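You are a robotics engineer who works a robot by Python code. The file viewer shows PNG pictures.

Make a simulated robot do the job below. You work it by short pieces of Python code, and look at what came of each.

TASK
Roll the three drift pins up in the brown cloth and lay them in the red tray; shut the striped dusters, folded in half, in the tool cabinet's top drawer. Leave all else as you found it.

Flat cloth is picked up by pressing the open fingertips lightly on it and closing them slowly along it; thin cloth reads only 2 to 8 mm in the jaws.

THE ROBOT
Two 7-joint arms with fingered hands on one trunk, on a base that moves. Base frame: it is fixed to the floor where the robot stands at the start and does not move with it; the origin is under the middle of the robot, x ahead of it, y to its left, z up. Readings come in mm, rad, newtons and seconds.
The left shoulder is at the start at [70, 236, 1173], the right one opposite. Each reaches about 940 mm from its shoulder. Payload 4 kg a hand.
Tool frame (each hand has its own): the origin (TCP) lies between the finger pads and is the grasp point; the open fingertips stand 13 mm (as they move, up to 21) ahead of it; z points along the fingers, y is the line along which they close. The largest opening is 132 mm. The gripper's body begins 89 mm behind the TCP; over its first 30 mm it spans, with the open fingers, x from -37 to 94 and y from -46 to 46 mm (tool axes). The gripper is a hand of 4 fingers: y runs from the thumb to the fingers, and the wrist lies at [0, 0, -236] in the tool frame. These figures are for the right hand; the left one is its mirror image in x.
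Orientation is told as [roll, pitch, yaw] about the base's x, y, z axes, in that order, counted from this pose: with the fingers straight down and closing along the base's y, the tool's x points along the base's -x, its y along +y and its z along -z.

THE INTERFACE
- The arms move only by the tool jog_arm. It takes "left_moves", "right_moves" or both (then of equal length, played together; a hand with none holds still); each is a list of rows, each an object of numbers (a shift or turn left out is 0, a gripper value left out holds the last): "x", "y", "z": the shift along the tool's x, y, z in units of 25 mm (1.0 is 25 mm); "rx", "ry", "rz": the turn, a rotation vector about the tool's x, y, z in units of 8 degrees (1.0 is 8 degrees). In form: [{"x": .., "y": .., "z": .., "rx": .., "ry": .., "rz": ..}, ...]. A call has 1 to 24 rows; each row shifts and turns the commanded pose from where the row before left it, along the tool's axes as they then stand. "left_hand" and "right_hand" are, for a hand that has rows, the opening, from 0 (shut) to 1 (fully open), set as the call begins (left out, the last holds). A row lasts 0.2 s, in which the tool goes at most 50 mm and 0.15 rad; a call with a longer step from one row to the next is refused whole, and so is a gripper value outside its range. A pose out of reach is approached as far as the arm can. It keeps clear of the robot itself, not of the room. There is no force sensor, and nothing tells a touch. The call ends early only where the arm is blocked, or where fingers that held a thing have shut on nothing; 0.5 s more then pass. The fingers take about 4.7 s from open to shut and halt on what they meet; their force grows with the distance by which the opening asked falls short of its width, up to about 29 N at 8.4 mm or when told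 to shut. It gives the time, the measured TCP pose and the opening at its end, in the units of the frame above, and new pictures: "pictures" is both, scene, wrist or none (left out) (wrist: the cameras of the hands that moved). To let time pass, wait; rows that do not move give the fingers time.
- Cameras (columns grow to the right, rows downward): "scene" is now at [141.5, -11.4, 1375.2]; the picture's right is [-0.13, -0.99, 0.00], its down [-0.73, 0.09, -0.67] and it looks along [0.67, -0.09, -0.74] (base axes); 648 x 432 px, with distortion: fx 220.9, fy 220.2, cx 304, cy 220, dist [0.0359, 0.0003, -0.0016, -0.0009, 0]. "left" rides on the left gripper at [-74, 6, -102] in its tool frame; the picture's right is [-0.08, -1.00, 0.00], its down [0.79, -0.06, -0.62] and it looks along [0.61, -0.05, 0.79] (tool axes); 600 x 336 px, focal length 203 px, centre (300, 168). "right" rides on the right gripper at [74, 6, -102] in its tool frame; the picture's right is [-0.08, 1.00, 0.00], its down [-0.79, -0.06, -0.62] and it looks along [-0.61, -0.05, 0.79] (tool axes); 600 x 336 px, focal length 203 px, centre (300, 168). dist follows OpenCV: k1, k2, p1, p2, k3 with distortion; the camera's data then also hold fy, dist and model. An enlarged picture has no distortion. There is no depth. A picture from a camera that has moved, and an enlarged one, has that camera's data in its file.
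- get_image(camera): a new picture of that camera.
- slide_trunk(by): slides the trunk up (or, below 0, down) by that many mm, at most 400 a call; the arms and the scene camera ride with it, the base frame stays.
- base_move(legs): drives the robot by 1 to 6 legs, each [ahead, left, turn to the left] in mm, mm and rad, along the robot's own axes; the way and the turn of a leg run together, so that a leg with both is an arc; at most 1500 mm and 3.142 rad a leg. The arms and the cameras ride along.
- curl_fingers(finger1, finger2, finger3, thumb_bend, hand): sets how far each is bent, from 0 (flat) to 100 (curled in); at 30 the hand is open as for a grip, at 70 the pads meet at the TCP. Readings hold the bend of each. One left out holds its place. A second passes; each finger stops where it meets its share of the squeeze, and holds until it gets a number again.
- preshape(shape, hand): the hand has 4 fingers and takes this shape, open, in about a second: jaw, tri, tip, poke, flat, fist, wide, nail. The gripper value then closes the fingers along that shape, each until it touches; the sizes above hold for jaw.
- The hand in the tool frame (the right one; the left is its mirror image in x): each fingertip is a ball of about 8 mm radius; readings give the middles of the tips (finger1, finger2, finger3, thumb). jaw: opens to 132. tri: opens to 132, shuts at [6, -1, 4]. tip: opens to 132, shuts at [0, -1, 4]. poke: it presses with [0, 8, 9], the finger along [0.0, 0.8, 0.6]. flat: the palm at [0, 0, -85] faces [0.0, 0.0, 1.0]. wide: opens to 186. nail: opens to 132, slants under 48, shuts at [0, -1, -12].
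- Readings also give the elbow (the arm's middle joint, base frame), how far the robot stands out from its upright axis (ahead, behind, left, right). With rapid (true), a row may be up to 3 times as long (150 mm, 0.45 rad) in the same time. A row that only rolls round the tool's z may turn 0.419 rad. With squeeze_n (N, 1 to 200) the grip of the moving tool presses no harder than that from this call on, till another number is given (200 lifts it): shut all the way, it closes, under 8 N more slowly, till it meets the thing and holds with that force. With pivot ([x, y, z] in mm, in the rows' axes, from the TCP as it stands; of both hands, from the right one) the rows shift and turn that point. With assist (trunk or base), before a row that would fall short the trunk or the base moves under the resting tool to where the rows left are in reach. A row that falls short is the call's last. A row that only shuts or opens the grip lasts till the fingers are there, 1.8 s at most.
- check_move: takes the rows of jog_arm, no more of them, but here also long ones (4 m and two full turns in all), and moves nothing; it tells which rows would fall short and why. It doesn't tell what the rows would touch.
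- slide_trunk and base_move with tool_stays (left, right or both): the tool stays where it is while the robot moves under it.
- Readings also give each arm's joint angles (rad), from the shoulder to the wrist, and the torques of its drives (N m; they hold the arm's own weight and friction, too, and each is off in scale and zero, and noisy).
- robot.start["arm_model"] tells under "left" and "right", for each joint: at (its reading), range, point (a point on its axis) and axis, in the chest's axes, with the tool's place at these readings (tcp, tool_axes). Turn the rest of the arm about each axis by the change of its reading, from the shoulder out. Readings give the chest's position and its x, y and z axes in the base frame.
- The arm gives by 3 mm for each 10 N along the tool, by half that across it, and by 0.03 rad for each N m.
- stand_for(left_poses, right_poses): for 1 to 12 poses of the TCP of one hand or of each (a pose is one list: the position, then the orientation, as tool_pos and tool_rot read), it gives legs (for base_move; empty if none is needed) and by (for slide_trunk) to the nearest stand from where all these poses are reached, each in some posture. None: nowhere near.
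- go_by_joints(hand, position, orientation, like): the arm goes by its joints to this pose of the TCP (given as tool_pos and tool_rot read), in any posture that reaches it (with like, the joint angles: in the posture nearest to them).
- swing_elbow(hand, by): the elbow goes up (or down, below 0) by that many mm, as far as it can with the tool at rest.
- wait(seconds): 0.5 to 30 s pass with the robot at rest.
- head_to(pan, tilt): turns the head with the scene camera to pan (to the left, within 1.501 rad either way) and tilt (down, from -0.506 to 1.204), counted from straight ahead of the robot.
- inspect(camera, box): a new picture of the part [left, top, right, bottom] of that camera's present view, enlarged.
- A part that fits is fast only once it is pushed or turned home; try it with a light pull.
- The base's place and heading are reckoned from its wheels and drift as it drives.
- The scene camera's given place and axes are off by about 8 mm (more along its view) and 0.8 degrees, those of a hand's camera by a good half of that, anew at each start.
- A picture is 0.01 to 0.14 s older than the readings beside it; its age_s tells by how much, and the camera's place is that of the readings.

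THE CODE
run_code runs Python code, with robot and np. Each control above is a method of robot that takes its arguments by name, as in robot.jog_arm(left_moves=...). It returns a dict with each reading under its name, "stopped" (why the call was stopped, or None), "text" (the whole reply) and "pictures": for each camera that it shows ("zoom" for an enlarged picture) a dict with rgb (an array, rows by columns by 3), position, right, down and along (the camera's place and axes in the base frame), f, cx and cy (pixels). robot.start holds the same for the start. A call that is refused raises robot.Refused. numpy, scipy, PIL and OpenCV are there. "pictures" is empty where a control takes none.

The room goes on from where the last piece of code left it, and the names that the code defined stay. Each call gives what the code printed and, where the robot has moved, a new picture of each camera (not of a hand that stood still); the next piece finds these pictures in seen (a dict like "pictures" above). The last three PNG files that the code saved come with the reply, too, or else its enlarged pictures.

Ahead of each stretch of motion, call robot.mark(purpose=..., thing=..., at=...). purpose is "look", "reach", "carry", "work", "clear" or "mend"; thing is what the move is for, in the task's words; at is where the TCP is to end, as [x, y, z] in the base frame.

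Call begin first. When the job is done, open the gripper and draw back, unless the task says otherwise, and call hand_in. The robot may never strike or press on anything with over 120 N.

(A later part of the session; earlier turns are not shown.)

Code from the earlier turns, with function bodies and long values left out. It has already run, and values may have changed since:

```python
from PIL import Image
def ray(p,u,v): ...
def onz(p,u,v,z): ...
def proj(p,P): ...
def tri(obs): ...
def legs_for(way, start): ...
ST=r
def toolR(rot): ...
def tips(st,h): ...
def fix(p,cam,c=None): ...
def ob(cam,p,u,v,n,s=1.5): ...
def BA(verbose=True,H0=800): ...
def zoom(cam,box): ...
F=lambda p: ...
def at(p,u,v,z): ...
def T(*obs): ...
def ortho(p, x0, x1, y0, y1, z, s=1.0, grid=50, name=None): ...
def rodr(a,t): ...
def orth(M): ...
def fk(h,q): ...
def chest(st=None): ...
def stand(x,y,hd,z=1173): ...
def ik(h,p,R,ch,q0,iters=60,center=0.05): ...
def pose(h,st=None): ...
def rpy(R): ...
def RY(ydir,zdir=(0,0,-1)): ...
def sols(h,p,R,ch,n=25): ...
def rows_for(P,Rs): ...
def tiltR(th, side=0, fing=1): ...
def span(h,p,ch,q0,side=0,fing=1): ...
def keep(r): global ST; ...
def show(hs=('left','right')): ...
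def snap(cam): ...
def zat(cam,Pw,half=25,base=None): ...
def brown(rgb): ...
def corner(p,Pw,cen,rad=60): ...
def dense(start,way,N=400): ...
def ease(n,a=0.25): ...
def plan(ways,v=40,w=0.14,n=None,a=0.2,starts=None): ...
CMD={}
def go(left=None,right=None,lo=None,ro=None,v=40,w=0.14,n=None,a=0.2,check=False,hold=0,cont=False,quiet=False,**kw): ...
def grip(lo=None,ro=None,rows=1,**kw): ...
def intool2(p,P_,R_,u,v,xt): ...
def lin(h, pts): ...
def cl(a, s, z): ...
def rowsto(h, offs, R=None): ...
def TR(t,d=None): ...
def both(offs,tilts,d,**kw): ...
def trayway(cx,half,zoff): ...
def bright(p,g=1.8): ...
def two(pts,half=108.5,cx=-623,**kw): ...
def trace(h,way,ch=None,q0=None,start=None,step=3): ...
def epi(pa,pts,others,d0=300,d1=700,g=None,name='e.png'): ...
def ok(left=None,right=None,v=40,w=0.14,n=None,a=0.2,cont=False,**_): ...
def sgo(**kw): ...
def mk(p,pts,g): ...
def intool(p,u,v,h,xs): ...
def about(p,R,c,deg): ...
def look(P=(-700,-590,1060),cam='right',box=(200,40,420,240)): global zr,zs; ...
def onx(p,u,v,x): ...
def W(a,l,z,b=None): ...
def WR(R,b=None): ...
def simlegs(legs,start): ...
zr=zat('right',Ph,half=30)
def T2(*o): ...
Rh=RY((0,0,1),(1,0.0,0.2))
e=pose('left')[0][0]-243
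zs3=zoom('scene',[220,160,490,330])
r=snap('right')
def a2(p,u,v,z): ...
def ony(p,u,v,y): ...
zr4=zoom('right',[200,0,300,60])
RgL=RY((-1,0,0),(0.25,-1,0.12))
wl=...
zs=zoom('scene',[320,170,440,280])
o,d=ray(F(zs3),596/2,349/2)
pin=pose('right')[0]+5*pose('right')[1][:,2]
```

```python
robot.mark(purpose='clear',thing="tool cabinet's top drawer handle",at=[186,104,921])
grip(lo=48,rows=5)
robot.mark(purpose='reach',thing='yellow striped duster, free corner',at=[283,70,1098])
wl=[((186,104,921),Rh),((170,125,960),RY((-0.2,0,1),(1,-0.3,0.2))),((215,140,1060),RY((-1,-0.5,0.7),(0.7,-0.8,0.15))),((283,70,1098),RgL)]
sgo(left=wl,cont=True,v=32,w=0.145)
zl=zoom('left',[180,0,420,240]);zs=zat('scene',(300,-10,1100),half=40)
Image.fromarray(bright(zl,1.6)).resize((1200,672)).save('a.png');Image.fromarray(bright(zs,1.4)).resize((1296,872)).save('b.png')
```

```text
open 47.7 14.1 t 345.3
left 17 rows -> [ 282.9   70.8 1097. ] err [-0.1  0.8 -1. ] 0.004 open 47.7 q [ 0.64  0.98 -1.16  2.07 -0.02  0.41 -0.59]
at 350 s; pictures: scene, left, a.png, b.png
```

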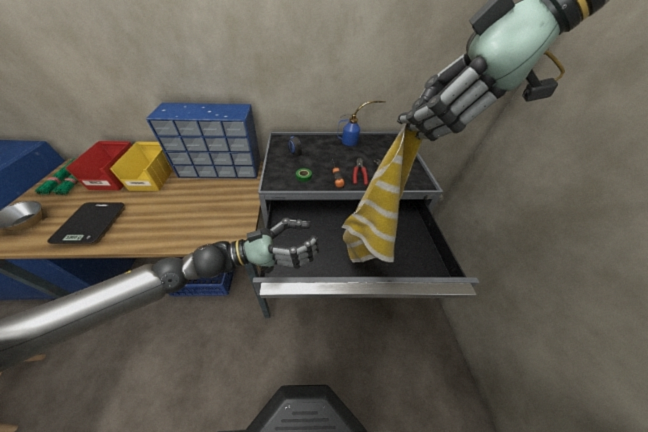

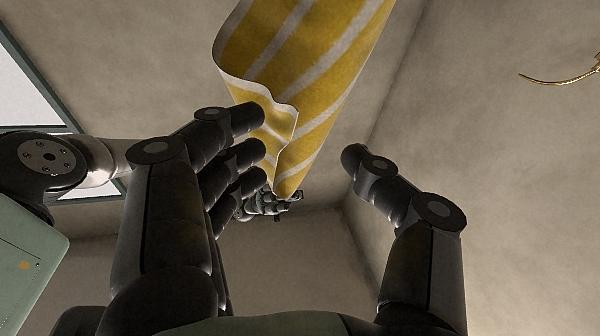

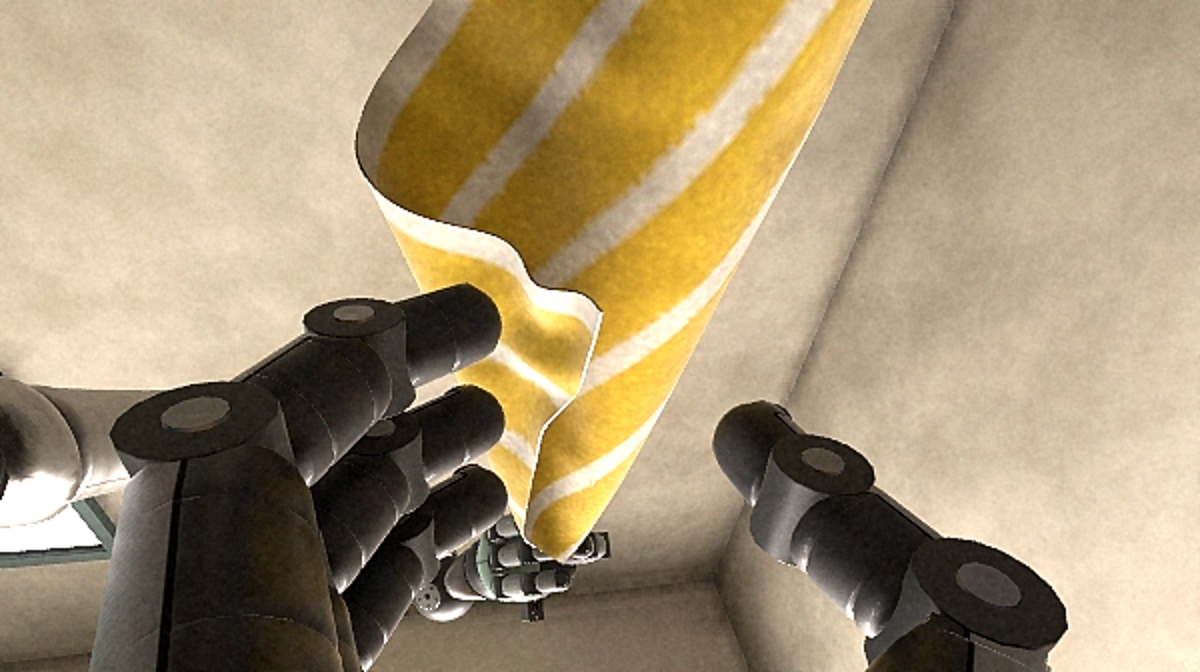

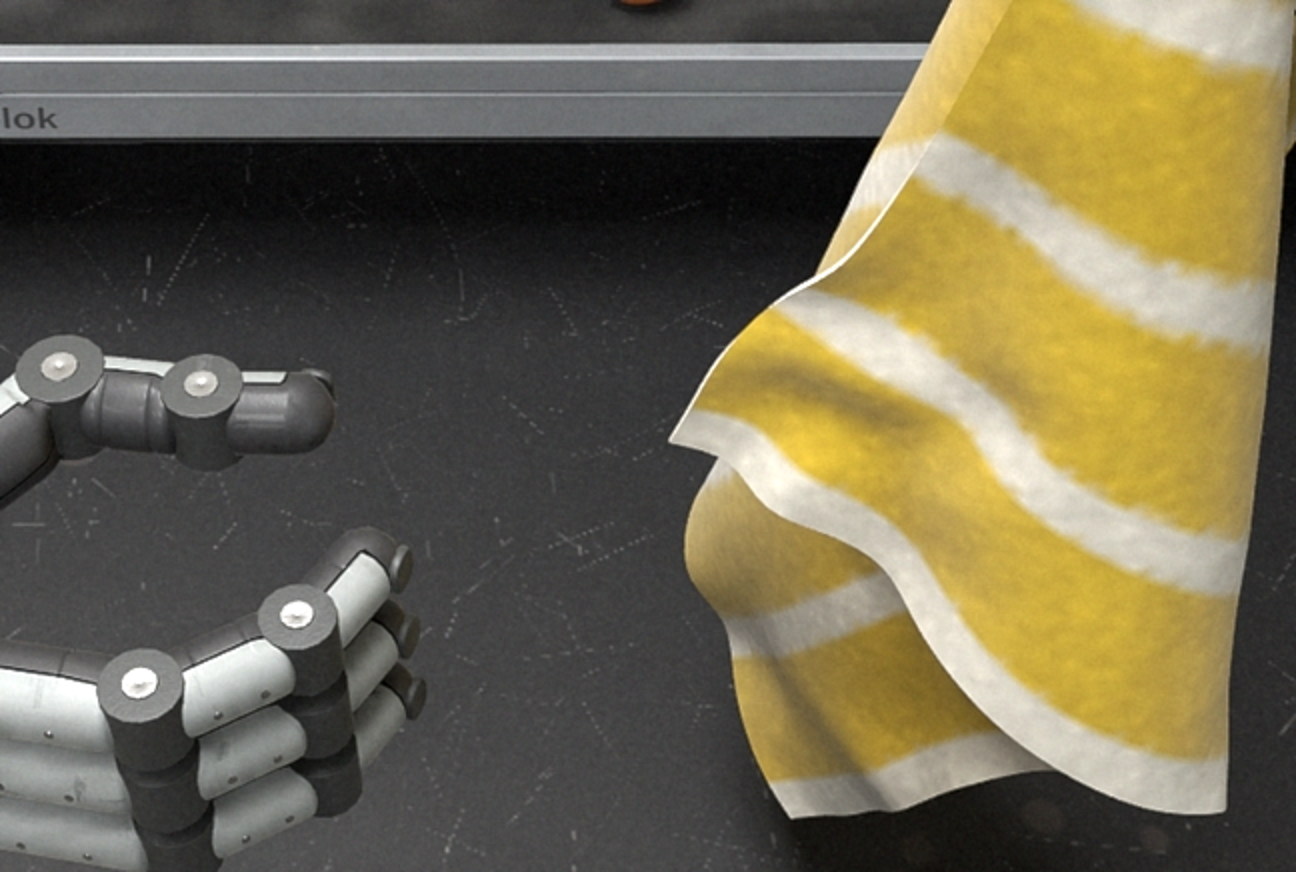

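```python
print('A',T2((zs,669,440),(zl,601,313)))
print('side',T2((zs,788,296),(zl,572,400)),T2((zs,925,150),(zl,535,470)))
print('bot',T2((zs,785,515),(zl,537,283)),T2((zs,875,560),(zl,505,240)),T2((zs,1225,810),(zl,357,150)))
print([(proj(F(zs),t)*2).round(0) for t in tips(ST,'left')])
epi(zs,[(669/2,440/2),(785/2,515/2),(875/2,560/2),(690/2,560/2)],[zl],d0=450,d1=750)
```

```text
A (array([ 295.751,   -9.657, 1110.496]), array([4., 4.]))
side (array([ 292.672,  -26.972, 1159.966]), array([3.9, 3.9])) (array([ 280.236,  -41.277, 1212.884]), array([4.3, 4.3]))
bot (array([ 276.745,  -32.475, 1110.817]), array([5.1, 5.1])) (array([ 268.499,  -52.18 , 1104.956]), array([4.1, 4.1])) (array([ 214.666, -116.45 , 1096.14 ]), array([4.5, 4.5]))
[array([357., 675.]), array([348., 615.]), array([337., 543.]), array([270., 391.])]
at 350 s; pictures: e.png
```

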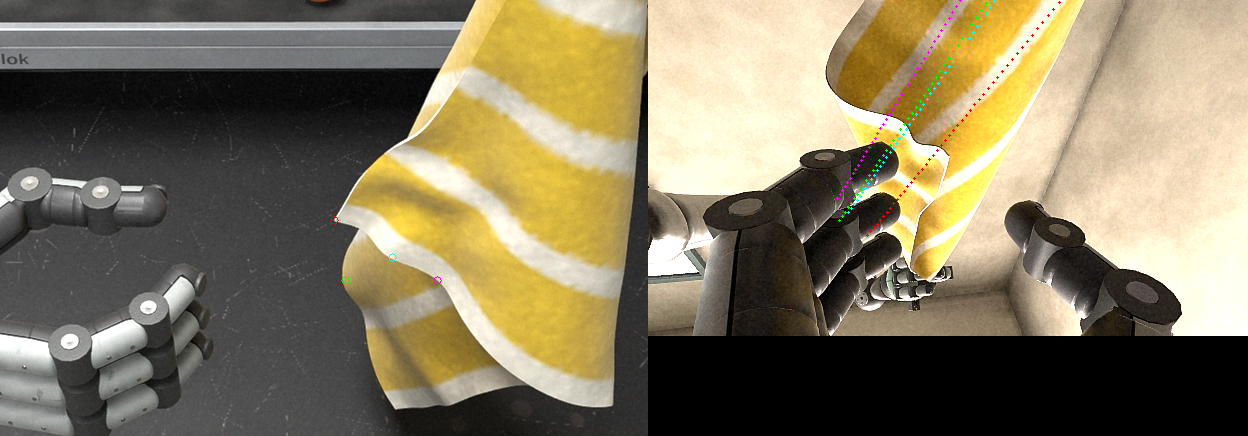

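```python
du,dv=28,22
pts={}
for nm,a,b_ in (('A',(669,440),(601,313)),('s1',(788,296),(572,400)),('s2',(925,150),(535,470)),('b1',(785,515),(537,283)),('b2',(875,560),(505,240)),('b3',(1225,810),(357,150))):
    P,e=T2((zs,a[0]-du,a[1]-dv),(zl,*b_));pts[nm]=P;print(nm,P.round(1),e)
print(np.linalg.norm(pts['A']-pin))
```

```text
A [ 297.6   -5.4 1110.8] [0.4 0.4]
s1 [ 294.6  -23.4 1160.2] [0.5 0.5]
s2 [ 282.1  -38.3 1213.2] [1.2 1.2]
b1 [ 278.8  -28.1 1110.8] [1.8 1.8]
b2 [ 270.6  -47.5 1104.9] [1. 1.]
b3 [ 217.2 -111.8 1095.9] [2.2 2.2]
246.91264608073178
at 350 s; pictures: none, as the robot has not moved
```

```python
Rg=RY((-1,0,0),(-0.3,-0.94,0.2));pc=np.array([283.5,-29.5,1128.5]);tc=pc-4*Rg[:,2]
wl=[(tc-50*Rg[:,2],Rg),(tc,Rg)];trace('left',wl)
robot.mark(purpose='reach',thing='yellow striped duster, free corner',at=tc.round().tolist())
sgo(left=wl,lo=32,v=18,w=0.13,cont=True)
look((290,-20,1120),'left',(190,60,410,240))
```

```text
left worst 0.0 margin 0.46 q [ 0.93  0.54 -1.2   1.57 -0.43  0.93 -0.7 ] elbow [ 128.  464. 1122.]
left 8 rows -> [ 284.3  -26.1 1127. ] err [-0.4 -0.3 -0.7] 0.005 open 33.4 q [ 0.97  0.56 -1.28  1.6  -0.32  0.93 -0.65]
at 352 s; pictures: scene, left, a.png, b.png
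```

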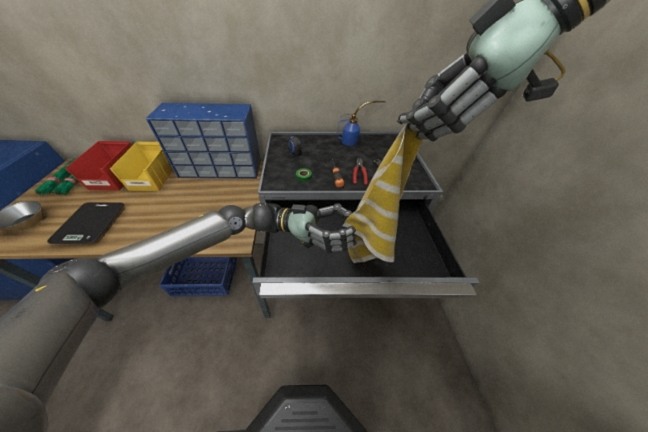

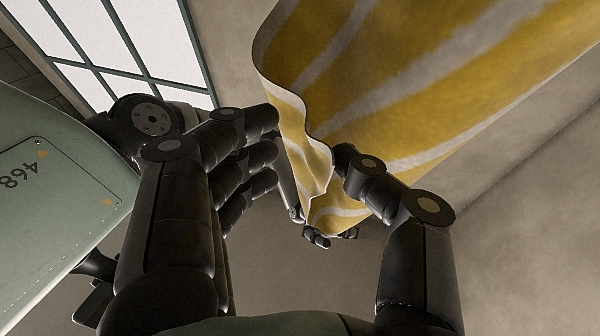

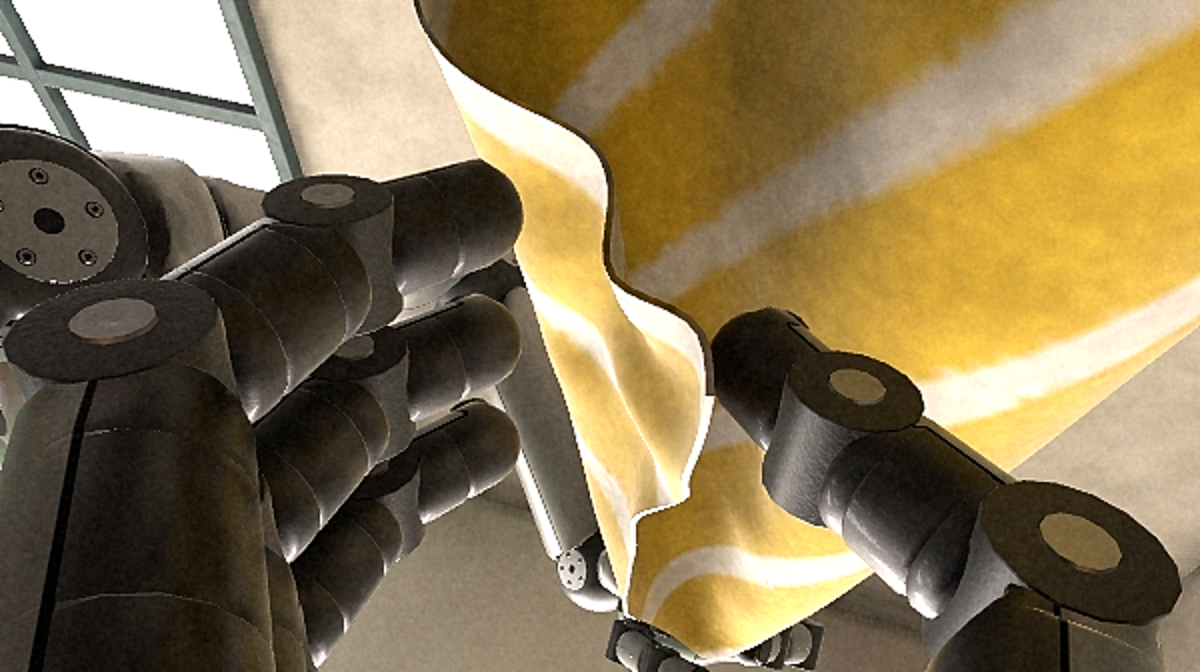

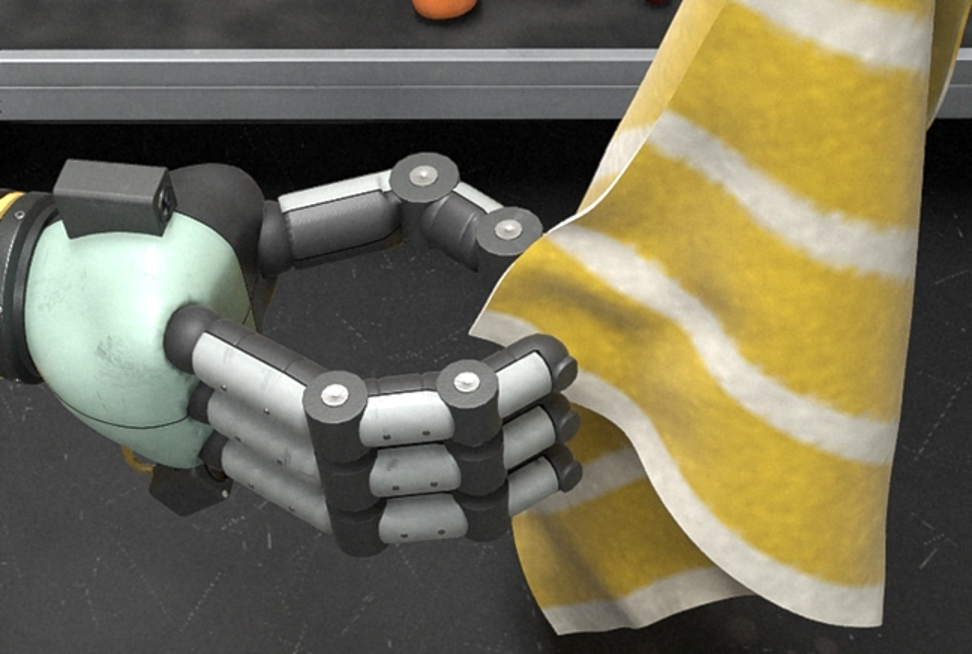

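```python
def pinch(h):
    r=keep(robot.curl_fingers(finger1=70,finger2=73,finger3=70,thumb_bend=72,hand=h))
    ft=np.array(ST[h+'_fingertips']);print(h,ST[h+'_bend'],ft.tolist(),'gap',np.linalg.norm(ft[1]-ft[3]).round(1))
pinch('left')
look((290,-20,1120),'left',(190,60,410,240))
```

```text
left [70.0, 70.0, 70.0, 69.0] [[-23.0, 7.5, 5.1], [0.0, 7.5, 4.4], [23.3, 9.4, 5.1], [-0.5, -8.9, 1.8]] gap 16.6
at 353 s; pictures: scene, left, a.png, b.png
```

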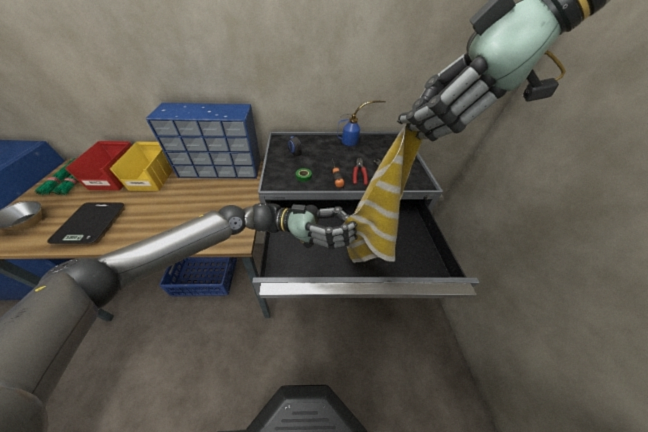

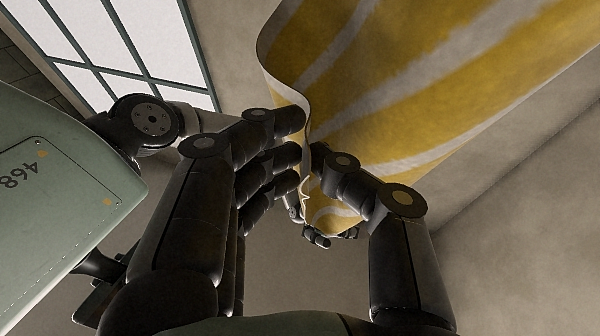

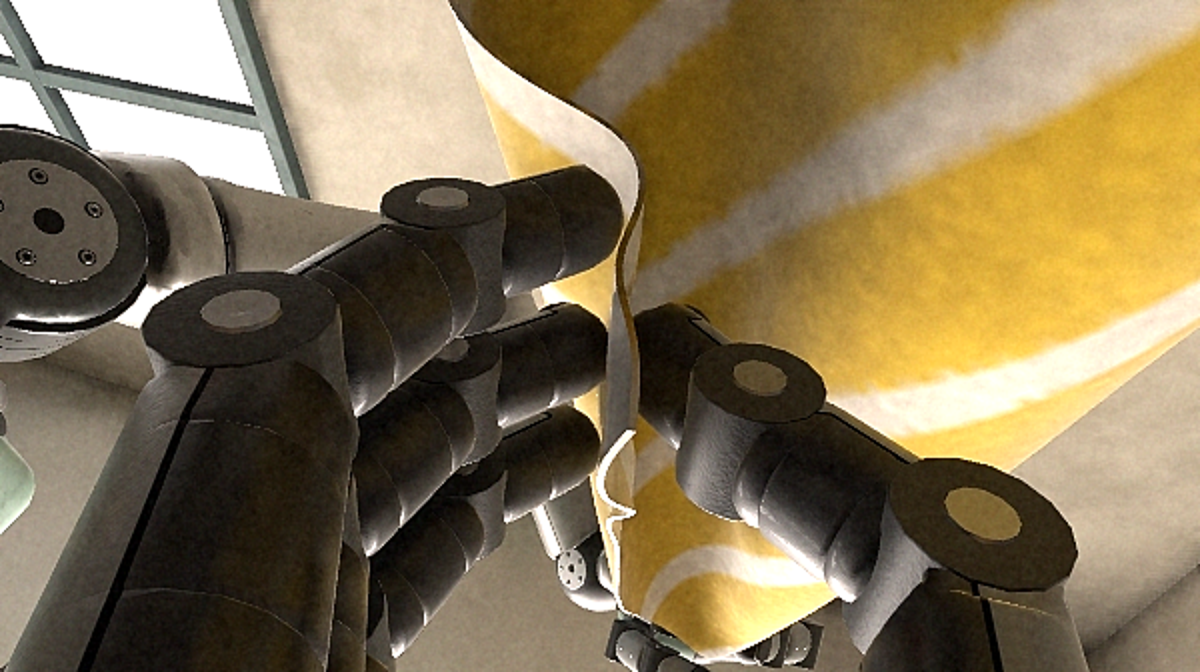

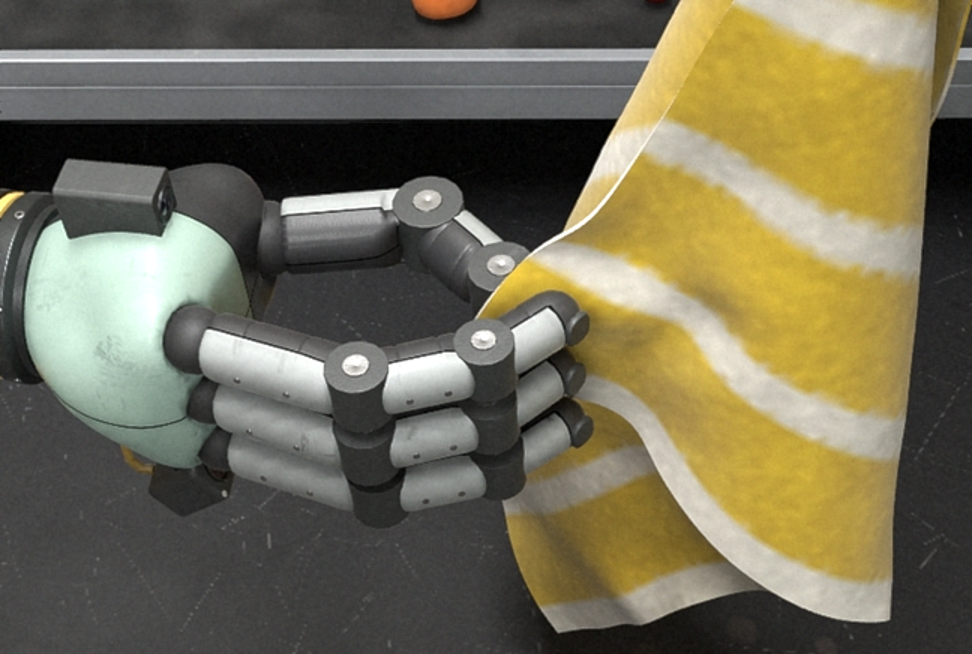

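```python
def HF(h,fw,inw,b=0.021):
    s_=-1 if h=='left' else 1
    return rodr([0,0,1],b)@RY((-1,0,0),(np.tan(np.radians(fw)),s_*np.tan(np.radians(inw)),-1))
def tcp(h,P,R): return np.array(P,float)-4*R[:,2]
def gap(wl,wr,**k):
    pl=plan({'left':wl,'right':wr},starts={h:CMD.get(h) or pose(h) for h in ('left','right')},**k)
    return np.linalg.norm((pl['left'][0]+4*pl['left'][1][:,:,2])-(pl['right'][0]+4*pl['right'][1][:,:,2]),axis=1).round(0)
RL1,RR1=HF('left',12,22),HF('right',12,22)
wl=[((300,70,1120),RY((-1,0,0),(-0.05,-0.95,-0.35))),((325,140,1130),RY((-1,0,0),(0.1,-0.7,-0.7))),(tcp('left',(345,163,1140),RL1),RL1)]
wr=[((335,-75,1250),HF('right',11,27)),(tcp('right',(345,-66,1138),RR1),RR1)]
print(gap(wl,wr,v=28,w=0.12))
ql=trace('left',wl);qr=trace('right',wr)
for h,q,y,w0 in (('left',ql,165,wl[-1]),('right',qr,-64,wr[-1])):
    trace(h,[((545,y,1000),HF(h,20,12)),((490,y,925),HF(h,30,6)),((440,y,880),HF(h,35,4))],q0=q,start=w0)
```

```text
[225. 223. 218. 211. 206. 203. 202. 204. 209. 214. 218. 221. 225. 228. 229.]
left worst 0.0 margin 0.32 q [ 2.02  0.72 -1.75  1.95 -1.12  0.28 -0.2 ] elbow [ 124.  518. 1416.]
right worst 0.0 margin 0.2 q [ 2.04  0.9  -1.77  2.   -1.16  0.31 -0.31] elbow [ 114. -413. 1402.]
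left worst 0.0 margin 0.35 q [ 1.23  0.51 -1.59  1.67 -0.97 -0.8  -0.67] elbow [ 170.  455. 1193.]
right worst 0.0 margin 0.3 q [ 1.17  0.7  -1.53  1.77 -0.92 -0.79 -0.78] elbow [ 159. -359. 1190.]
at 353 s; pictures: none, as the robot has not moved
```

```python
robot.mark(purpose='work',thing='yellow striped duster, spread it over the drawer',at=[345,50,1140])
sgo(left=wl,right=wr,v=28,w=0.12,cont=True,hold=2)
def dlook(box=(220,160,440,310),g=1.4):
    global zs,zl,zr
    zs=zoom('scene',box);Image.fromarray(bright(zs,g)).resize((1296,872)).save('a.png')
    zl=snap('left');zr=snap('right')
dlook()
print(ST['left_fingertips'],ST['right_fingertips'])
```

```text
left 16 rows -> [ 343.1  164.5 1143.3] err [-1.1  0.  -0.3] 0.004 open 14.1 q [ 1.86  0.74 -1.52  1.96 -1.28  0.21 -0.22]
right 16 rows -> [ 344.2  -68.1 1141.6] err [-0.1 -0.6 -0. ] 0.003 open 14.1 q [ 2.26  0.87 -2.05  2.04 -0.97  0.36 -0.25]
[[-23.0, 7.5, 5.1], [0.0, 7.5, 4.4], [22.5, 8.3, 5.3], [-0.1, -9.2, 3.3]] [[23.1, 7.8, 4.3], [0.7, 7.8, 4.1], [-23.5, 7.5, 4.6], [-0.8, -8.8, 3.5]]
at 357 s; pictures: scene, right, left, a.png
```

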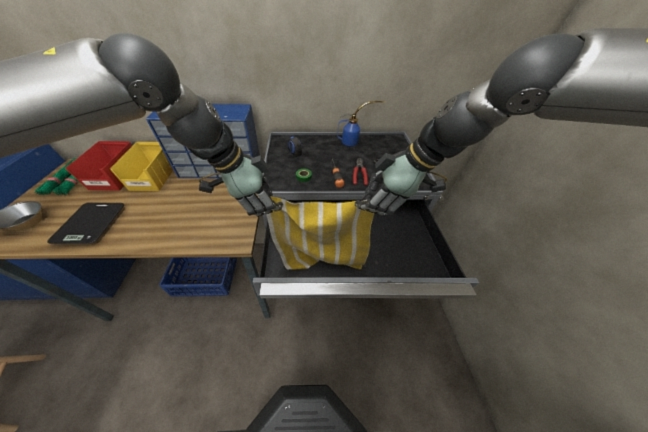

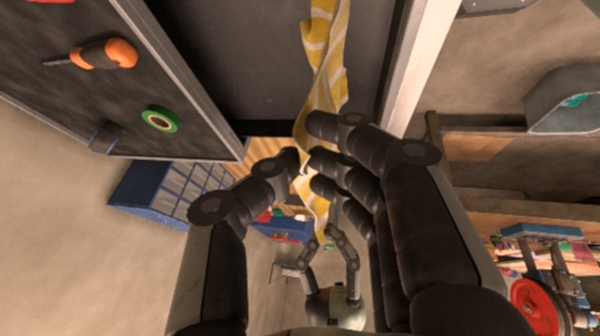

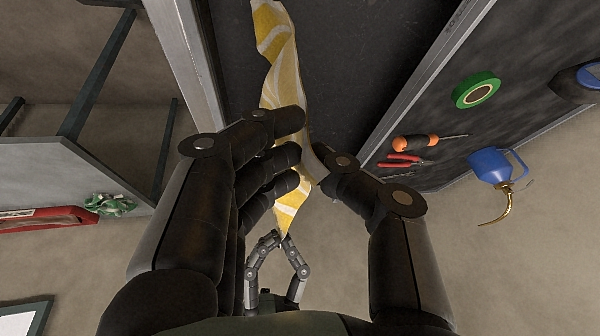

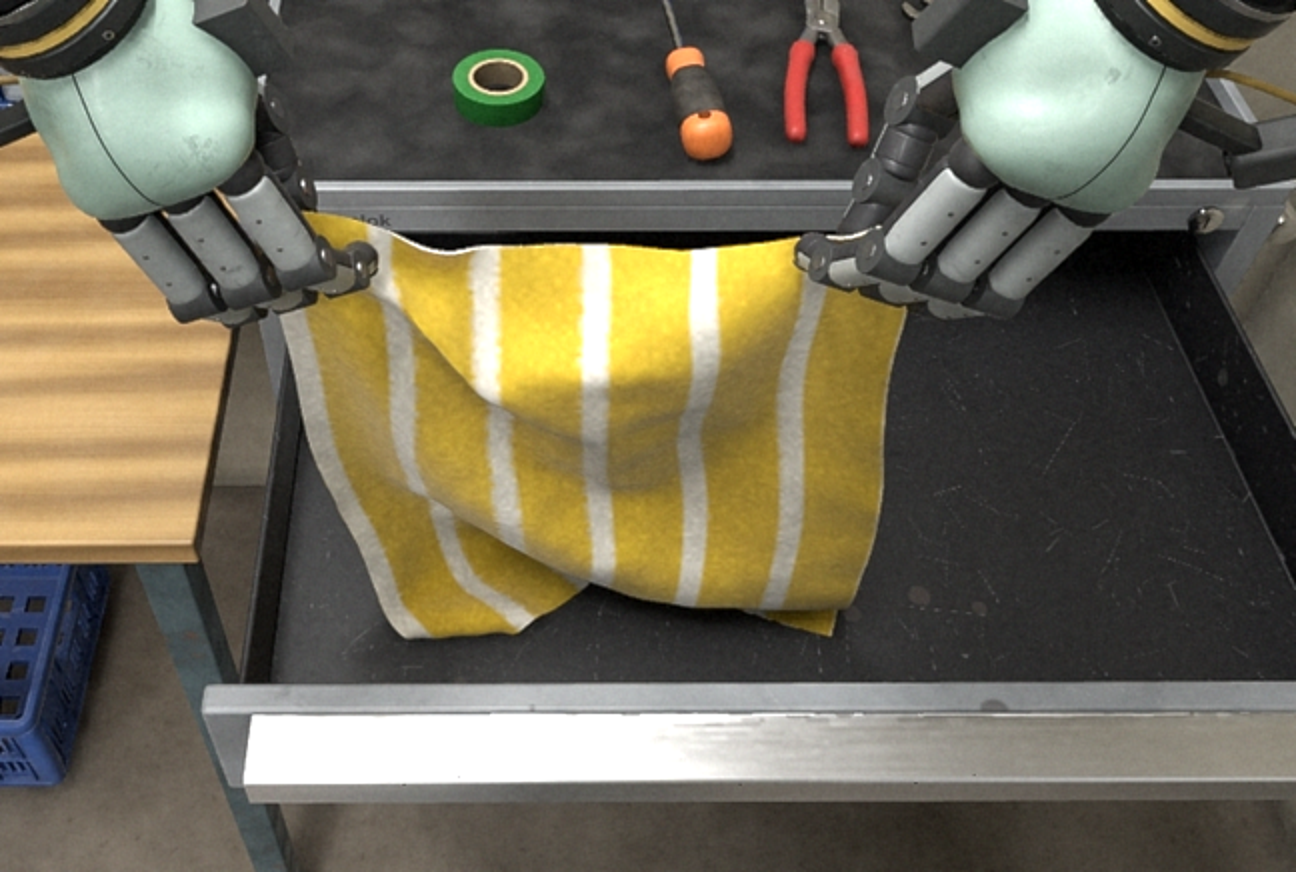

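```python
zl=zoom('left',[190,0,390,112]);zr=zoom('right',[220,0,420,112])
Image.fromarray(bright(zl,2.0)).resize((1200,672)).save('a.png');Image.fromarray(bright(zr,1.4)).resize((1200,672)).save('b.png')
epi(zs,[(405/2,637/2),(520/2,632/2),(832/2,635/2),(850/2,605/2)],[zl,zr],d0=600,d1=850)
```

```text
at 357 s; pictures: a.png, b.png, e.png
```

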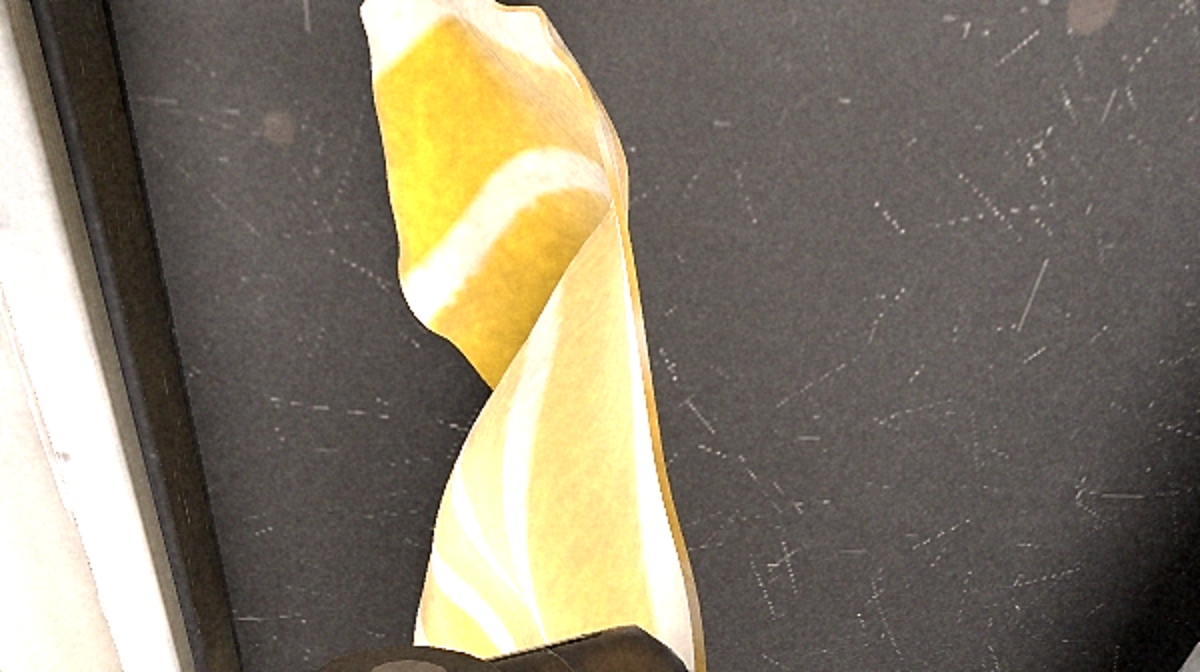

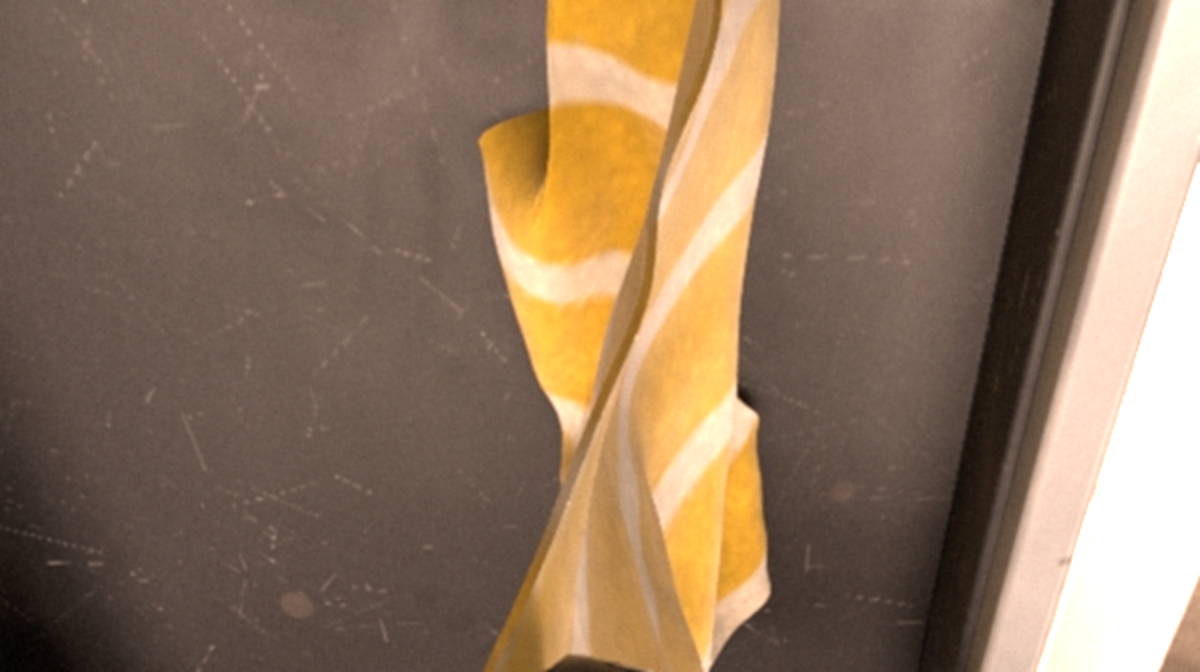

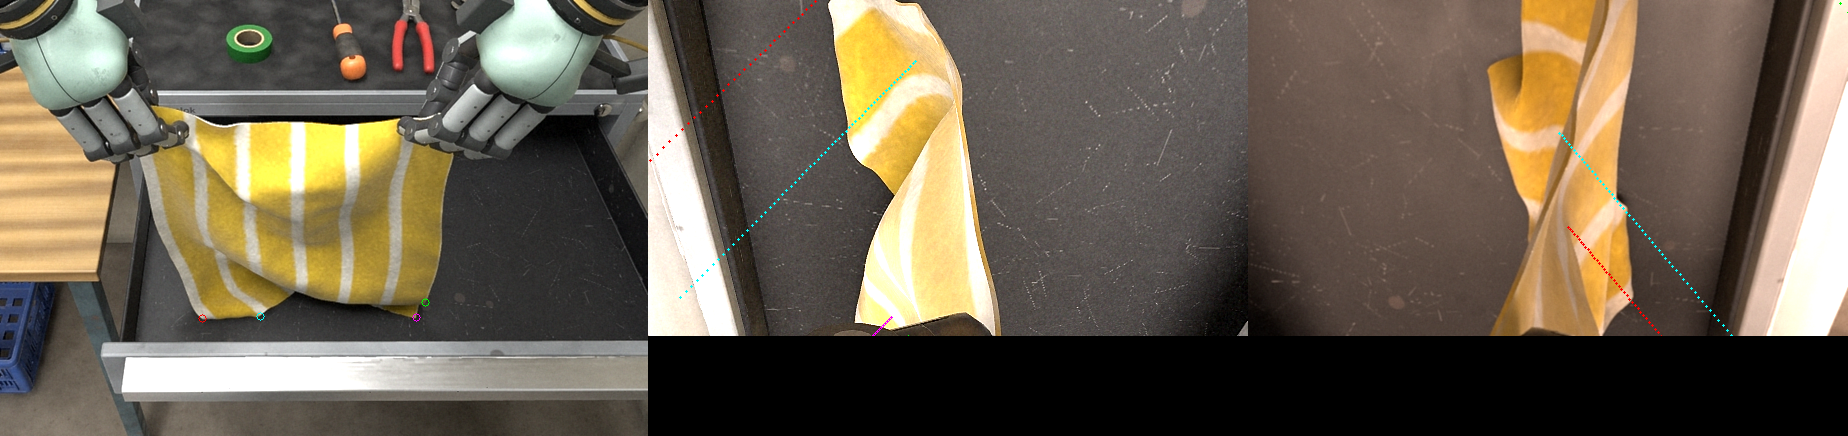

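```python
print('BL corner',T2((zs,405,637),(zr,770,592)))
print('stripe1 end',T2((zs,520,632),(zr,745,402),(zl,420,315)),T2((zs,520,632),(zr,745,402)))
print('stain A',T2((zl,278,128),(zr,845,490)))
print('stain B',T2((zl,1092,8),(zr,297,604)))
print('scratch end',T2((zl,1046,260),(zr,183,415)),T2((zl,1020,330),(zr,205,470)))
print('BR corner',a2(zs,832,635,855),'bulge',a2(zs,850,605,880))
print('flap',a2(zr,482,140,858))
print('panel bottom L',a2(zl,180,340,852),'R',a2(zr,990,300,852))
print(tips(ST,'left').round(0),tips(ST,'right').round(0))
```

```text
BL corner (array([314.197, 130.972, 863.04 ]), array([1.4, 1.4]))
stripe1 end (array([325.927,  61.127, 860.265]), array([7. , 1.6, 6.4])) (array([326.297,  66.519, 850.329]), array([0.7, 0.7]))
stain A (array([293.686,  96.146, 853.283]), array([1.6, 1.6]))
stain B (array([494.48 , 143.223, 855.453]), array([2.9, 2.9]))
scratch end (array([520.591,  73.381, 838.687]), array([2.4, 2.4])) (array([502.523,  70.562, 872.264]), array([2.4, 2.4]))
BR corner [ 325.5 -111.2  855. ] bulge [ 330.5 -117.3  880. ]
flap [397.3 -15.8 858. ]
panel bottom L [262.   37.8 852. ] R [260.4  36.1 852. ]
[[ 336.  183. 1129.]
 [ 337.  162. 1138.]
 [ 337.  141. 1145.]
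 [ 353.  164. 1142.]] [[ 338.  -87. 1128.]
 [ 337.  -67. 1136.]
 [ 337.  -44. 1145.]
 [ 353.  -66. 1140.]]
at 357 s; pictures: none, as the robot has not moved
```

```python
def both(path,yl,yr,dz=(0,0),dx=(0,0)):
    wl=[(tcp('left',(x+dx[0],yl,z+dz[0]),HF('left',f,i)),HF('left',f,i)) for x,z,f,i in path]
    wr=[(tcp('right',(x+dx[1],yr,z+dz[1]),HF('right',f,i)),HF('right',f,i)) for x,z,f,i in path]
    return dict(left=wl,right=wr)
robot.mark(purpose='work',thing='yellow striped duster, lay its lower half in the drawer',at=[545,50,1020])
sgo(**both([(340,1182,12,20)],166,-66,dz=(1,-1)),v=20,cont=True,hold=2)
dlook()
zl=zoom('left',[190,0,390,112]);zr=zoom('right',[220,0,420,112])
Image.fromarray(bright(zl,2.0)).resize((1200,672)).save('b.png');Image.fromarray(bright(zr,1.4)).resize((1200,672)).save('c.png')
```

```text
left 5 rows -> [ 337.9  167.1 1185.7] err [-1.3 -0.2 -1. ] 0.002 open 14.1 q [ 2.07  0.7  -1.66  1.94 -1.24  0.34 -0.18]
right 5 rows -> [ 338.4  -67.1 1184.6] err [-0.8  0.3 -0.1] 0.004 open 14.1 q [ 2.35  0.84 -2.02  2.02 -1.05  0.44 -0.23]
at 359 s; pictures: scene, right, left, a.png, b.png, c.png
```

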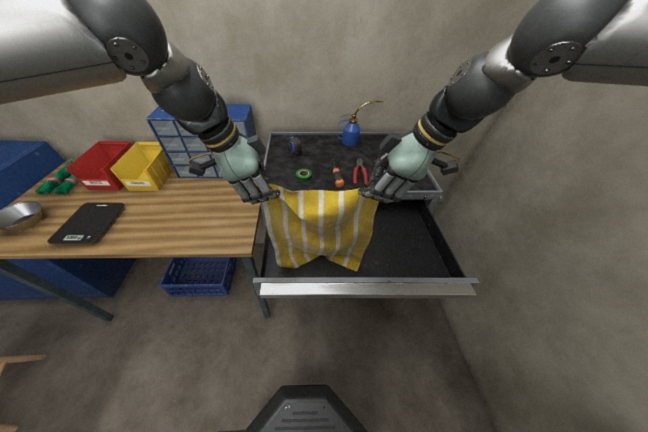

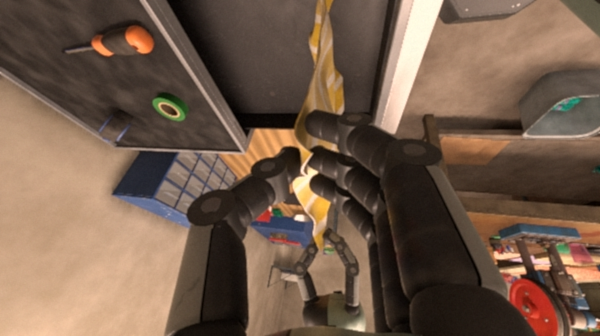

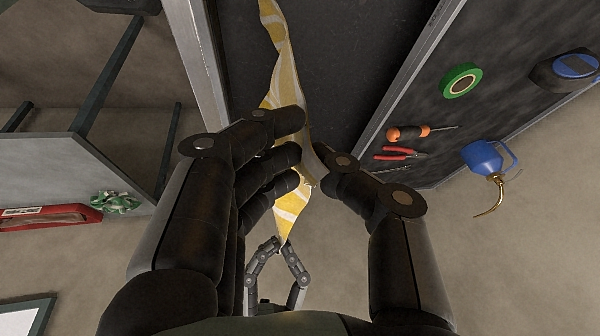

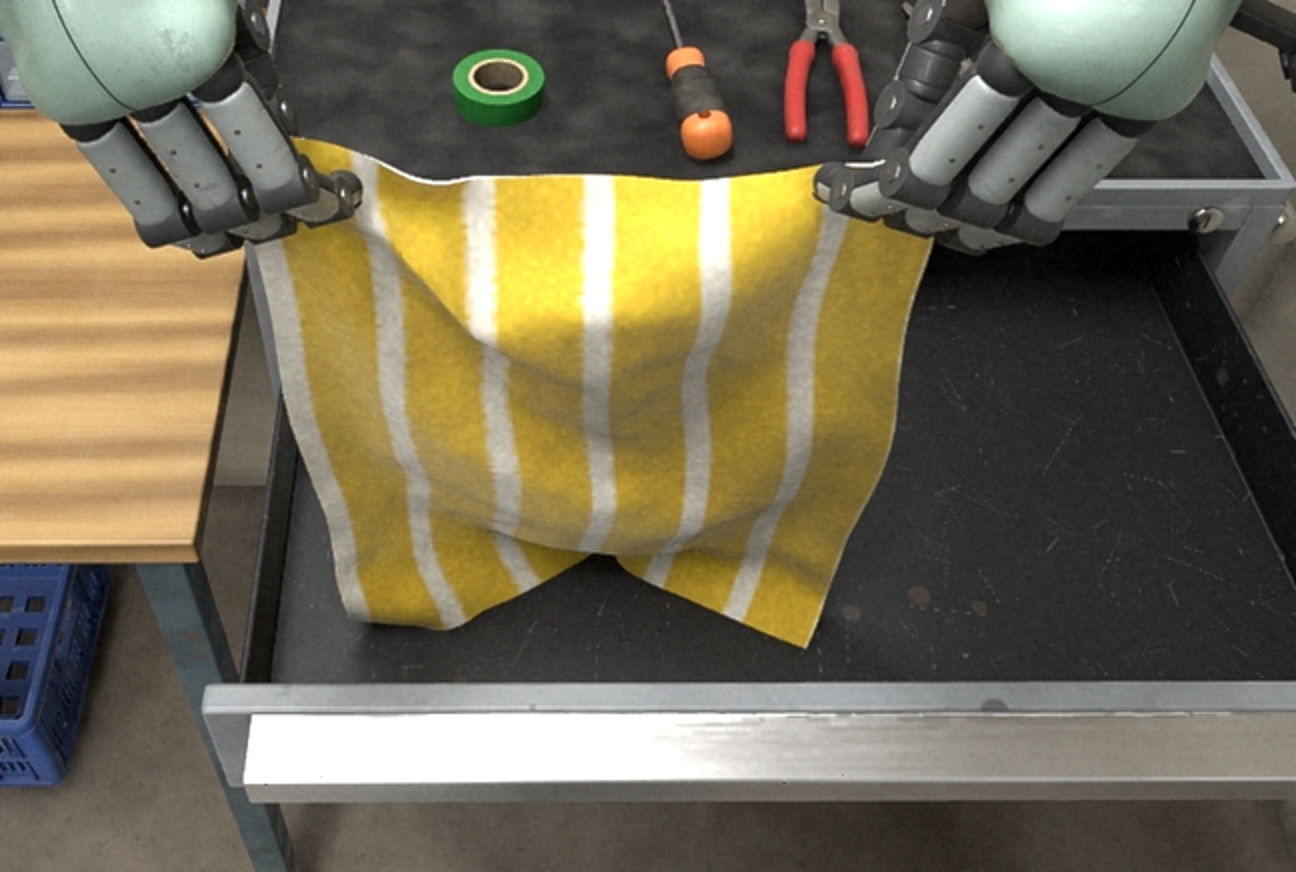

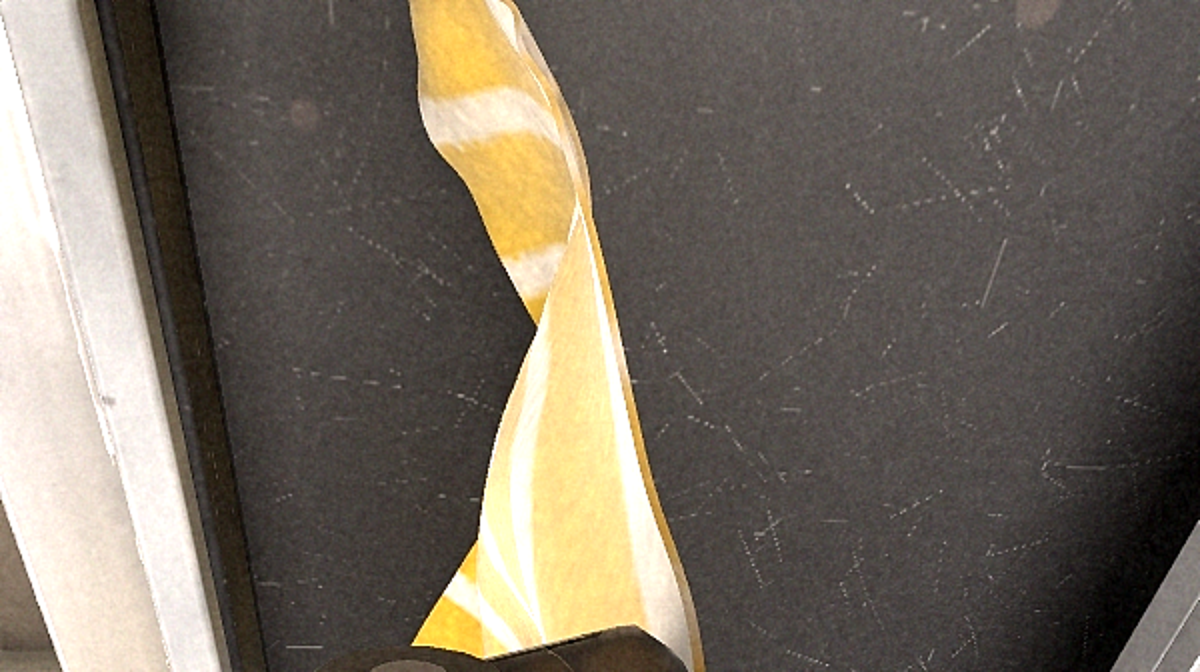

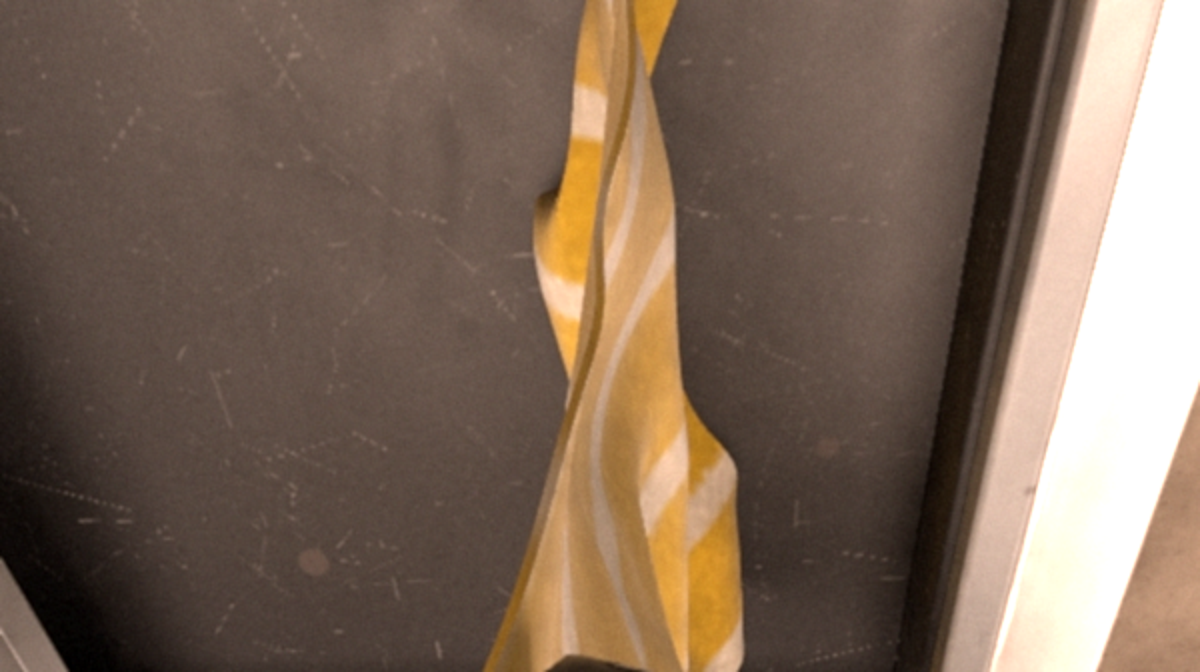

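```python
print('stripe1 end',T2((zs,452,627),(zr,735,468)),T2((zl,430,130),(zr,735,468)))
print('stripe2 end',T2((zs,530,589),(zl,515,280)))
print('stripe3',T2((zs,605,556),(zr,545,285)))
print('BR',a2(zs,806,648,875))
```

```text
stripe1 end (array([325.56 , 105.056, 853.951]), array([1.8, 1.8])) (array([326.596,  98.435, 861.305]), array([2.4, 2.4]))
stripe2 end (array([353.273,  59.8  , 857.601]), array([2.6, 2.6]))
stripe3 (array([377.927,  22.497, 866.591]), array([9.5, 9.5]))
BR [305.9 -90.1 875. ]
at 359 s; pictures: none, as the robot has not moved
```

```python
P=both([(400,1176,13,19),(450,1158,15,17),(510,1112,18,15),(568,1052,20,13)],168,-63,dz=(1,-1),dx=(2,0))
sgo(**P,v=18,cont=True,hold=2)
dlook()
Image.fromarray(bright(zl,2.0)).resize((1200,672)).save('b.png');Image.fromarray(bright(zr,1.4)).resize((1200,672)).save('c.png')
```

```text
left 20 rows -> [ 567.9  168.2 1056.6] err [-0.7 -0.6 -0.1] 0.005 open 14.1 q [ 1.81  0.26 -1.93  1.05 -1.01  0.24 -0.65]
right 20 rows -> [ 566.4  -63.5 1054.6] err [-0.3  0.4 -0.1] 0.007 open 14.1 q [ 1.94  0.4  -2.18  1.23 -0.83  0.34 -0.56]
at 363 s; pictures: scene, right, left, a.png, b.png, c.png
```

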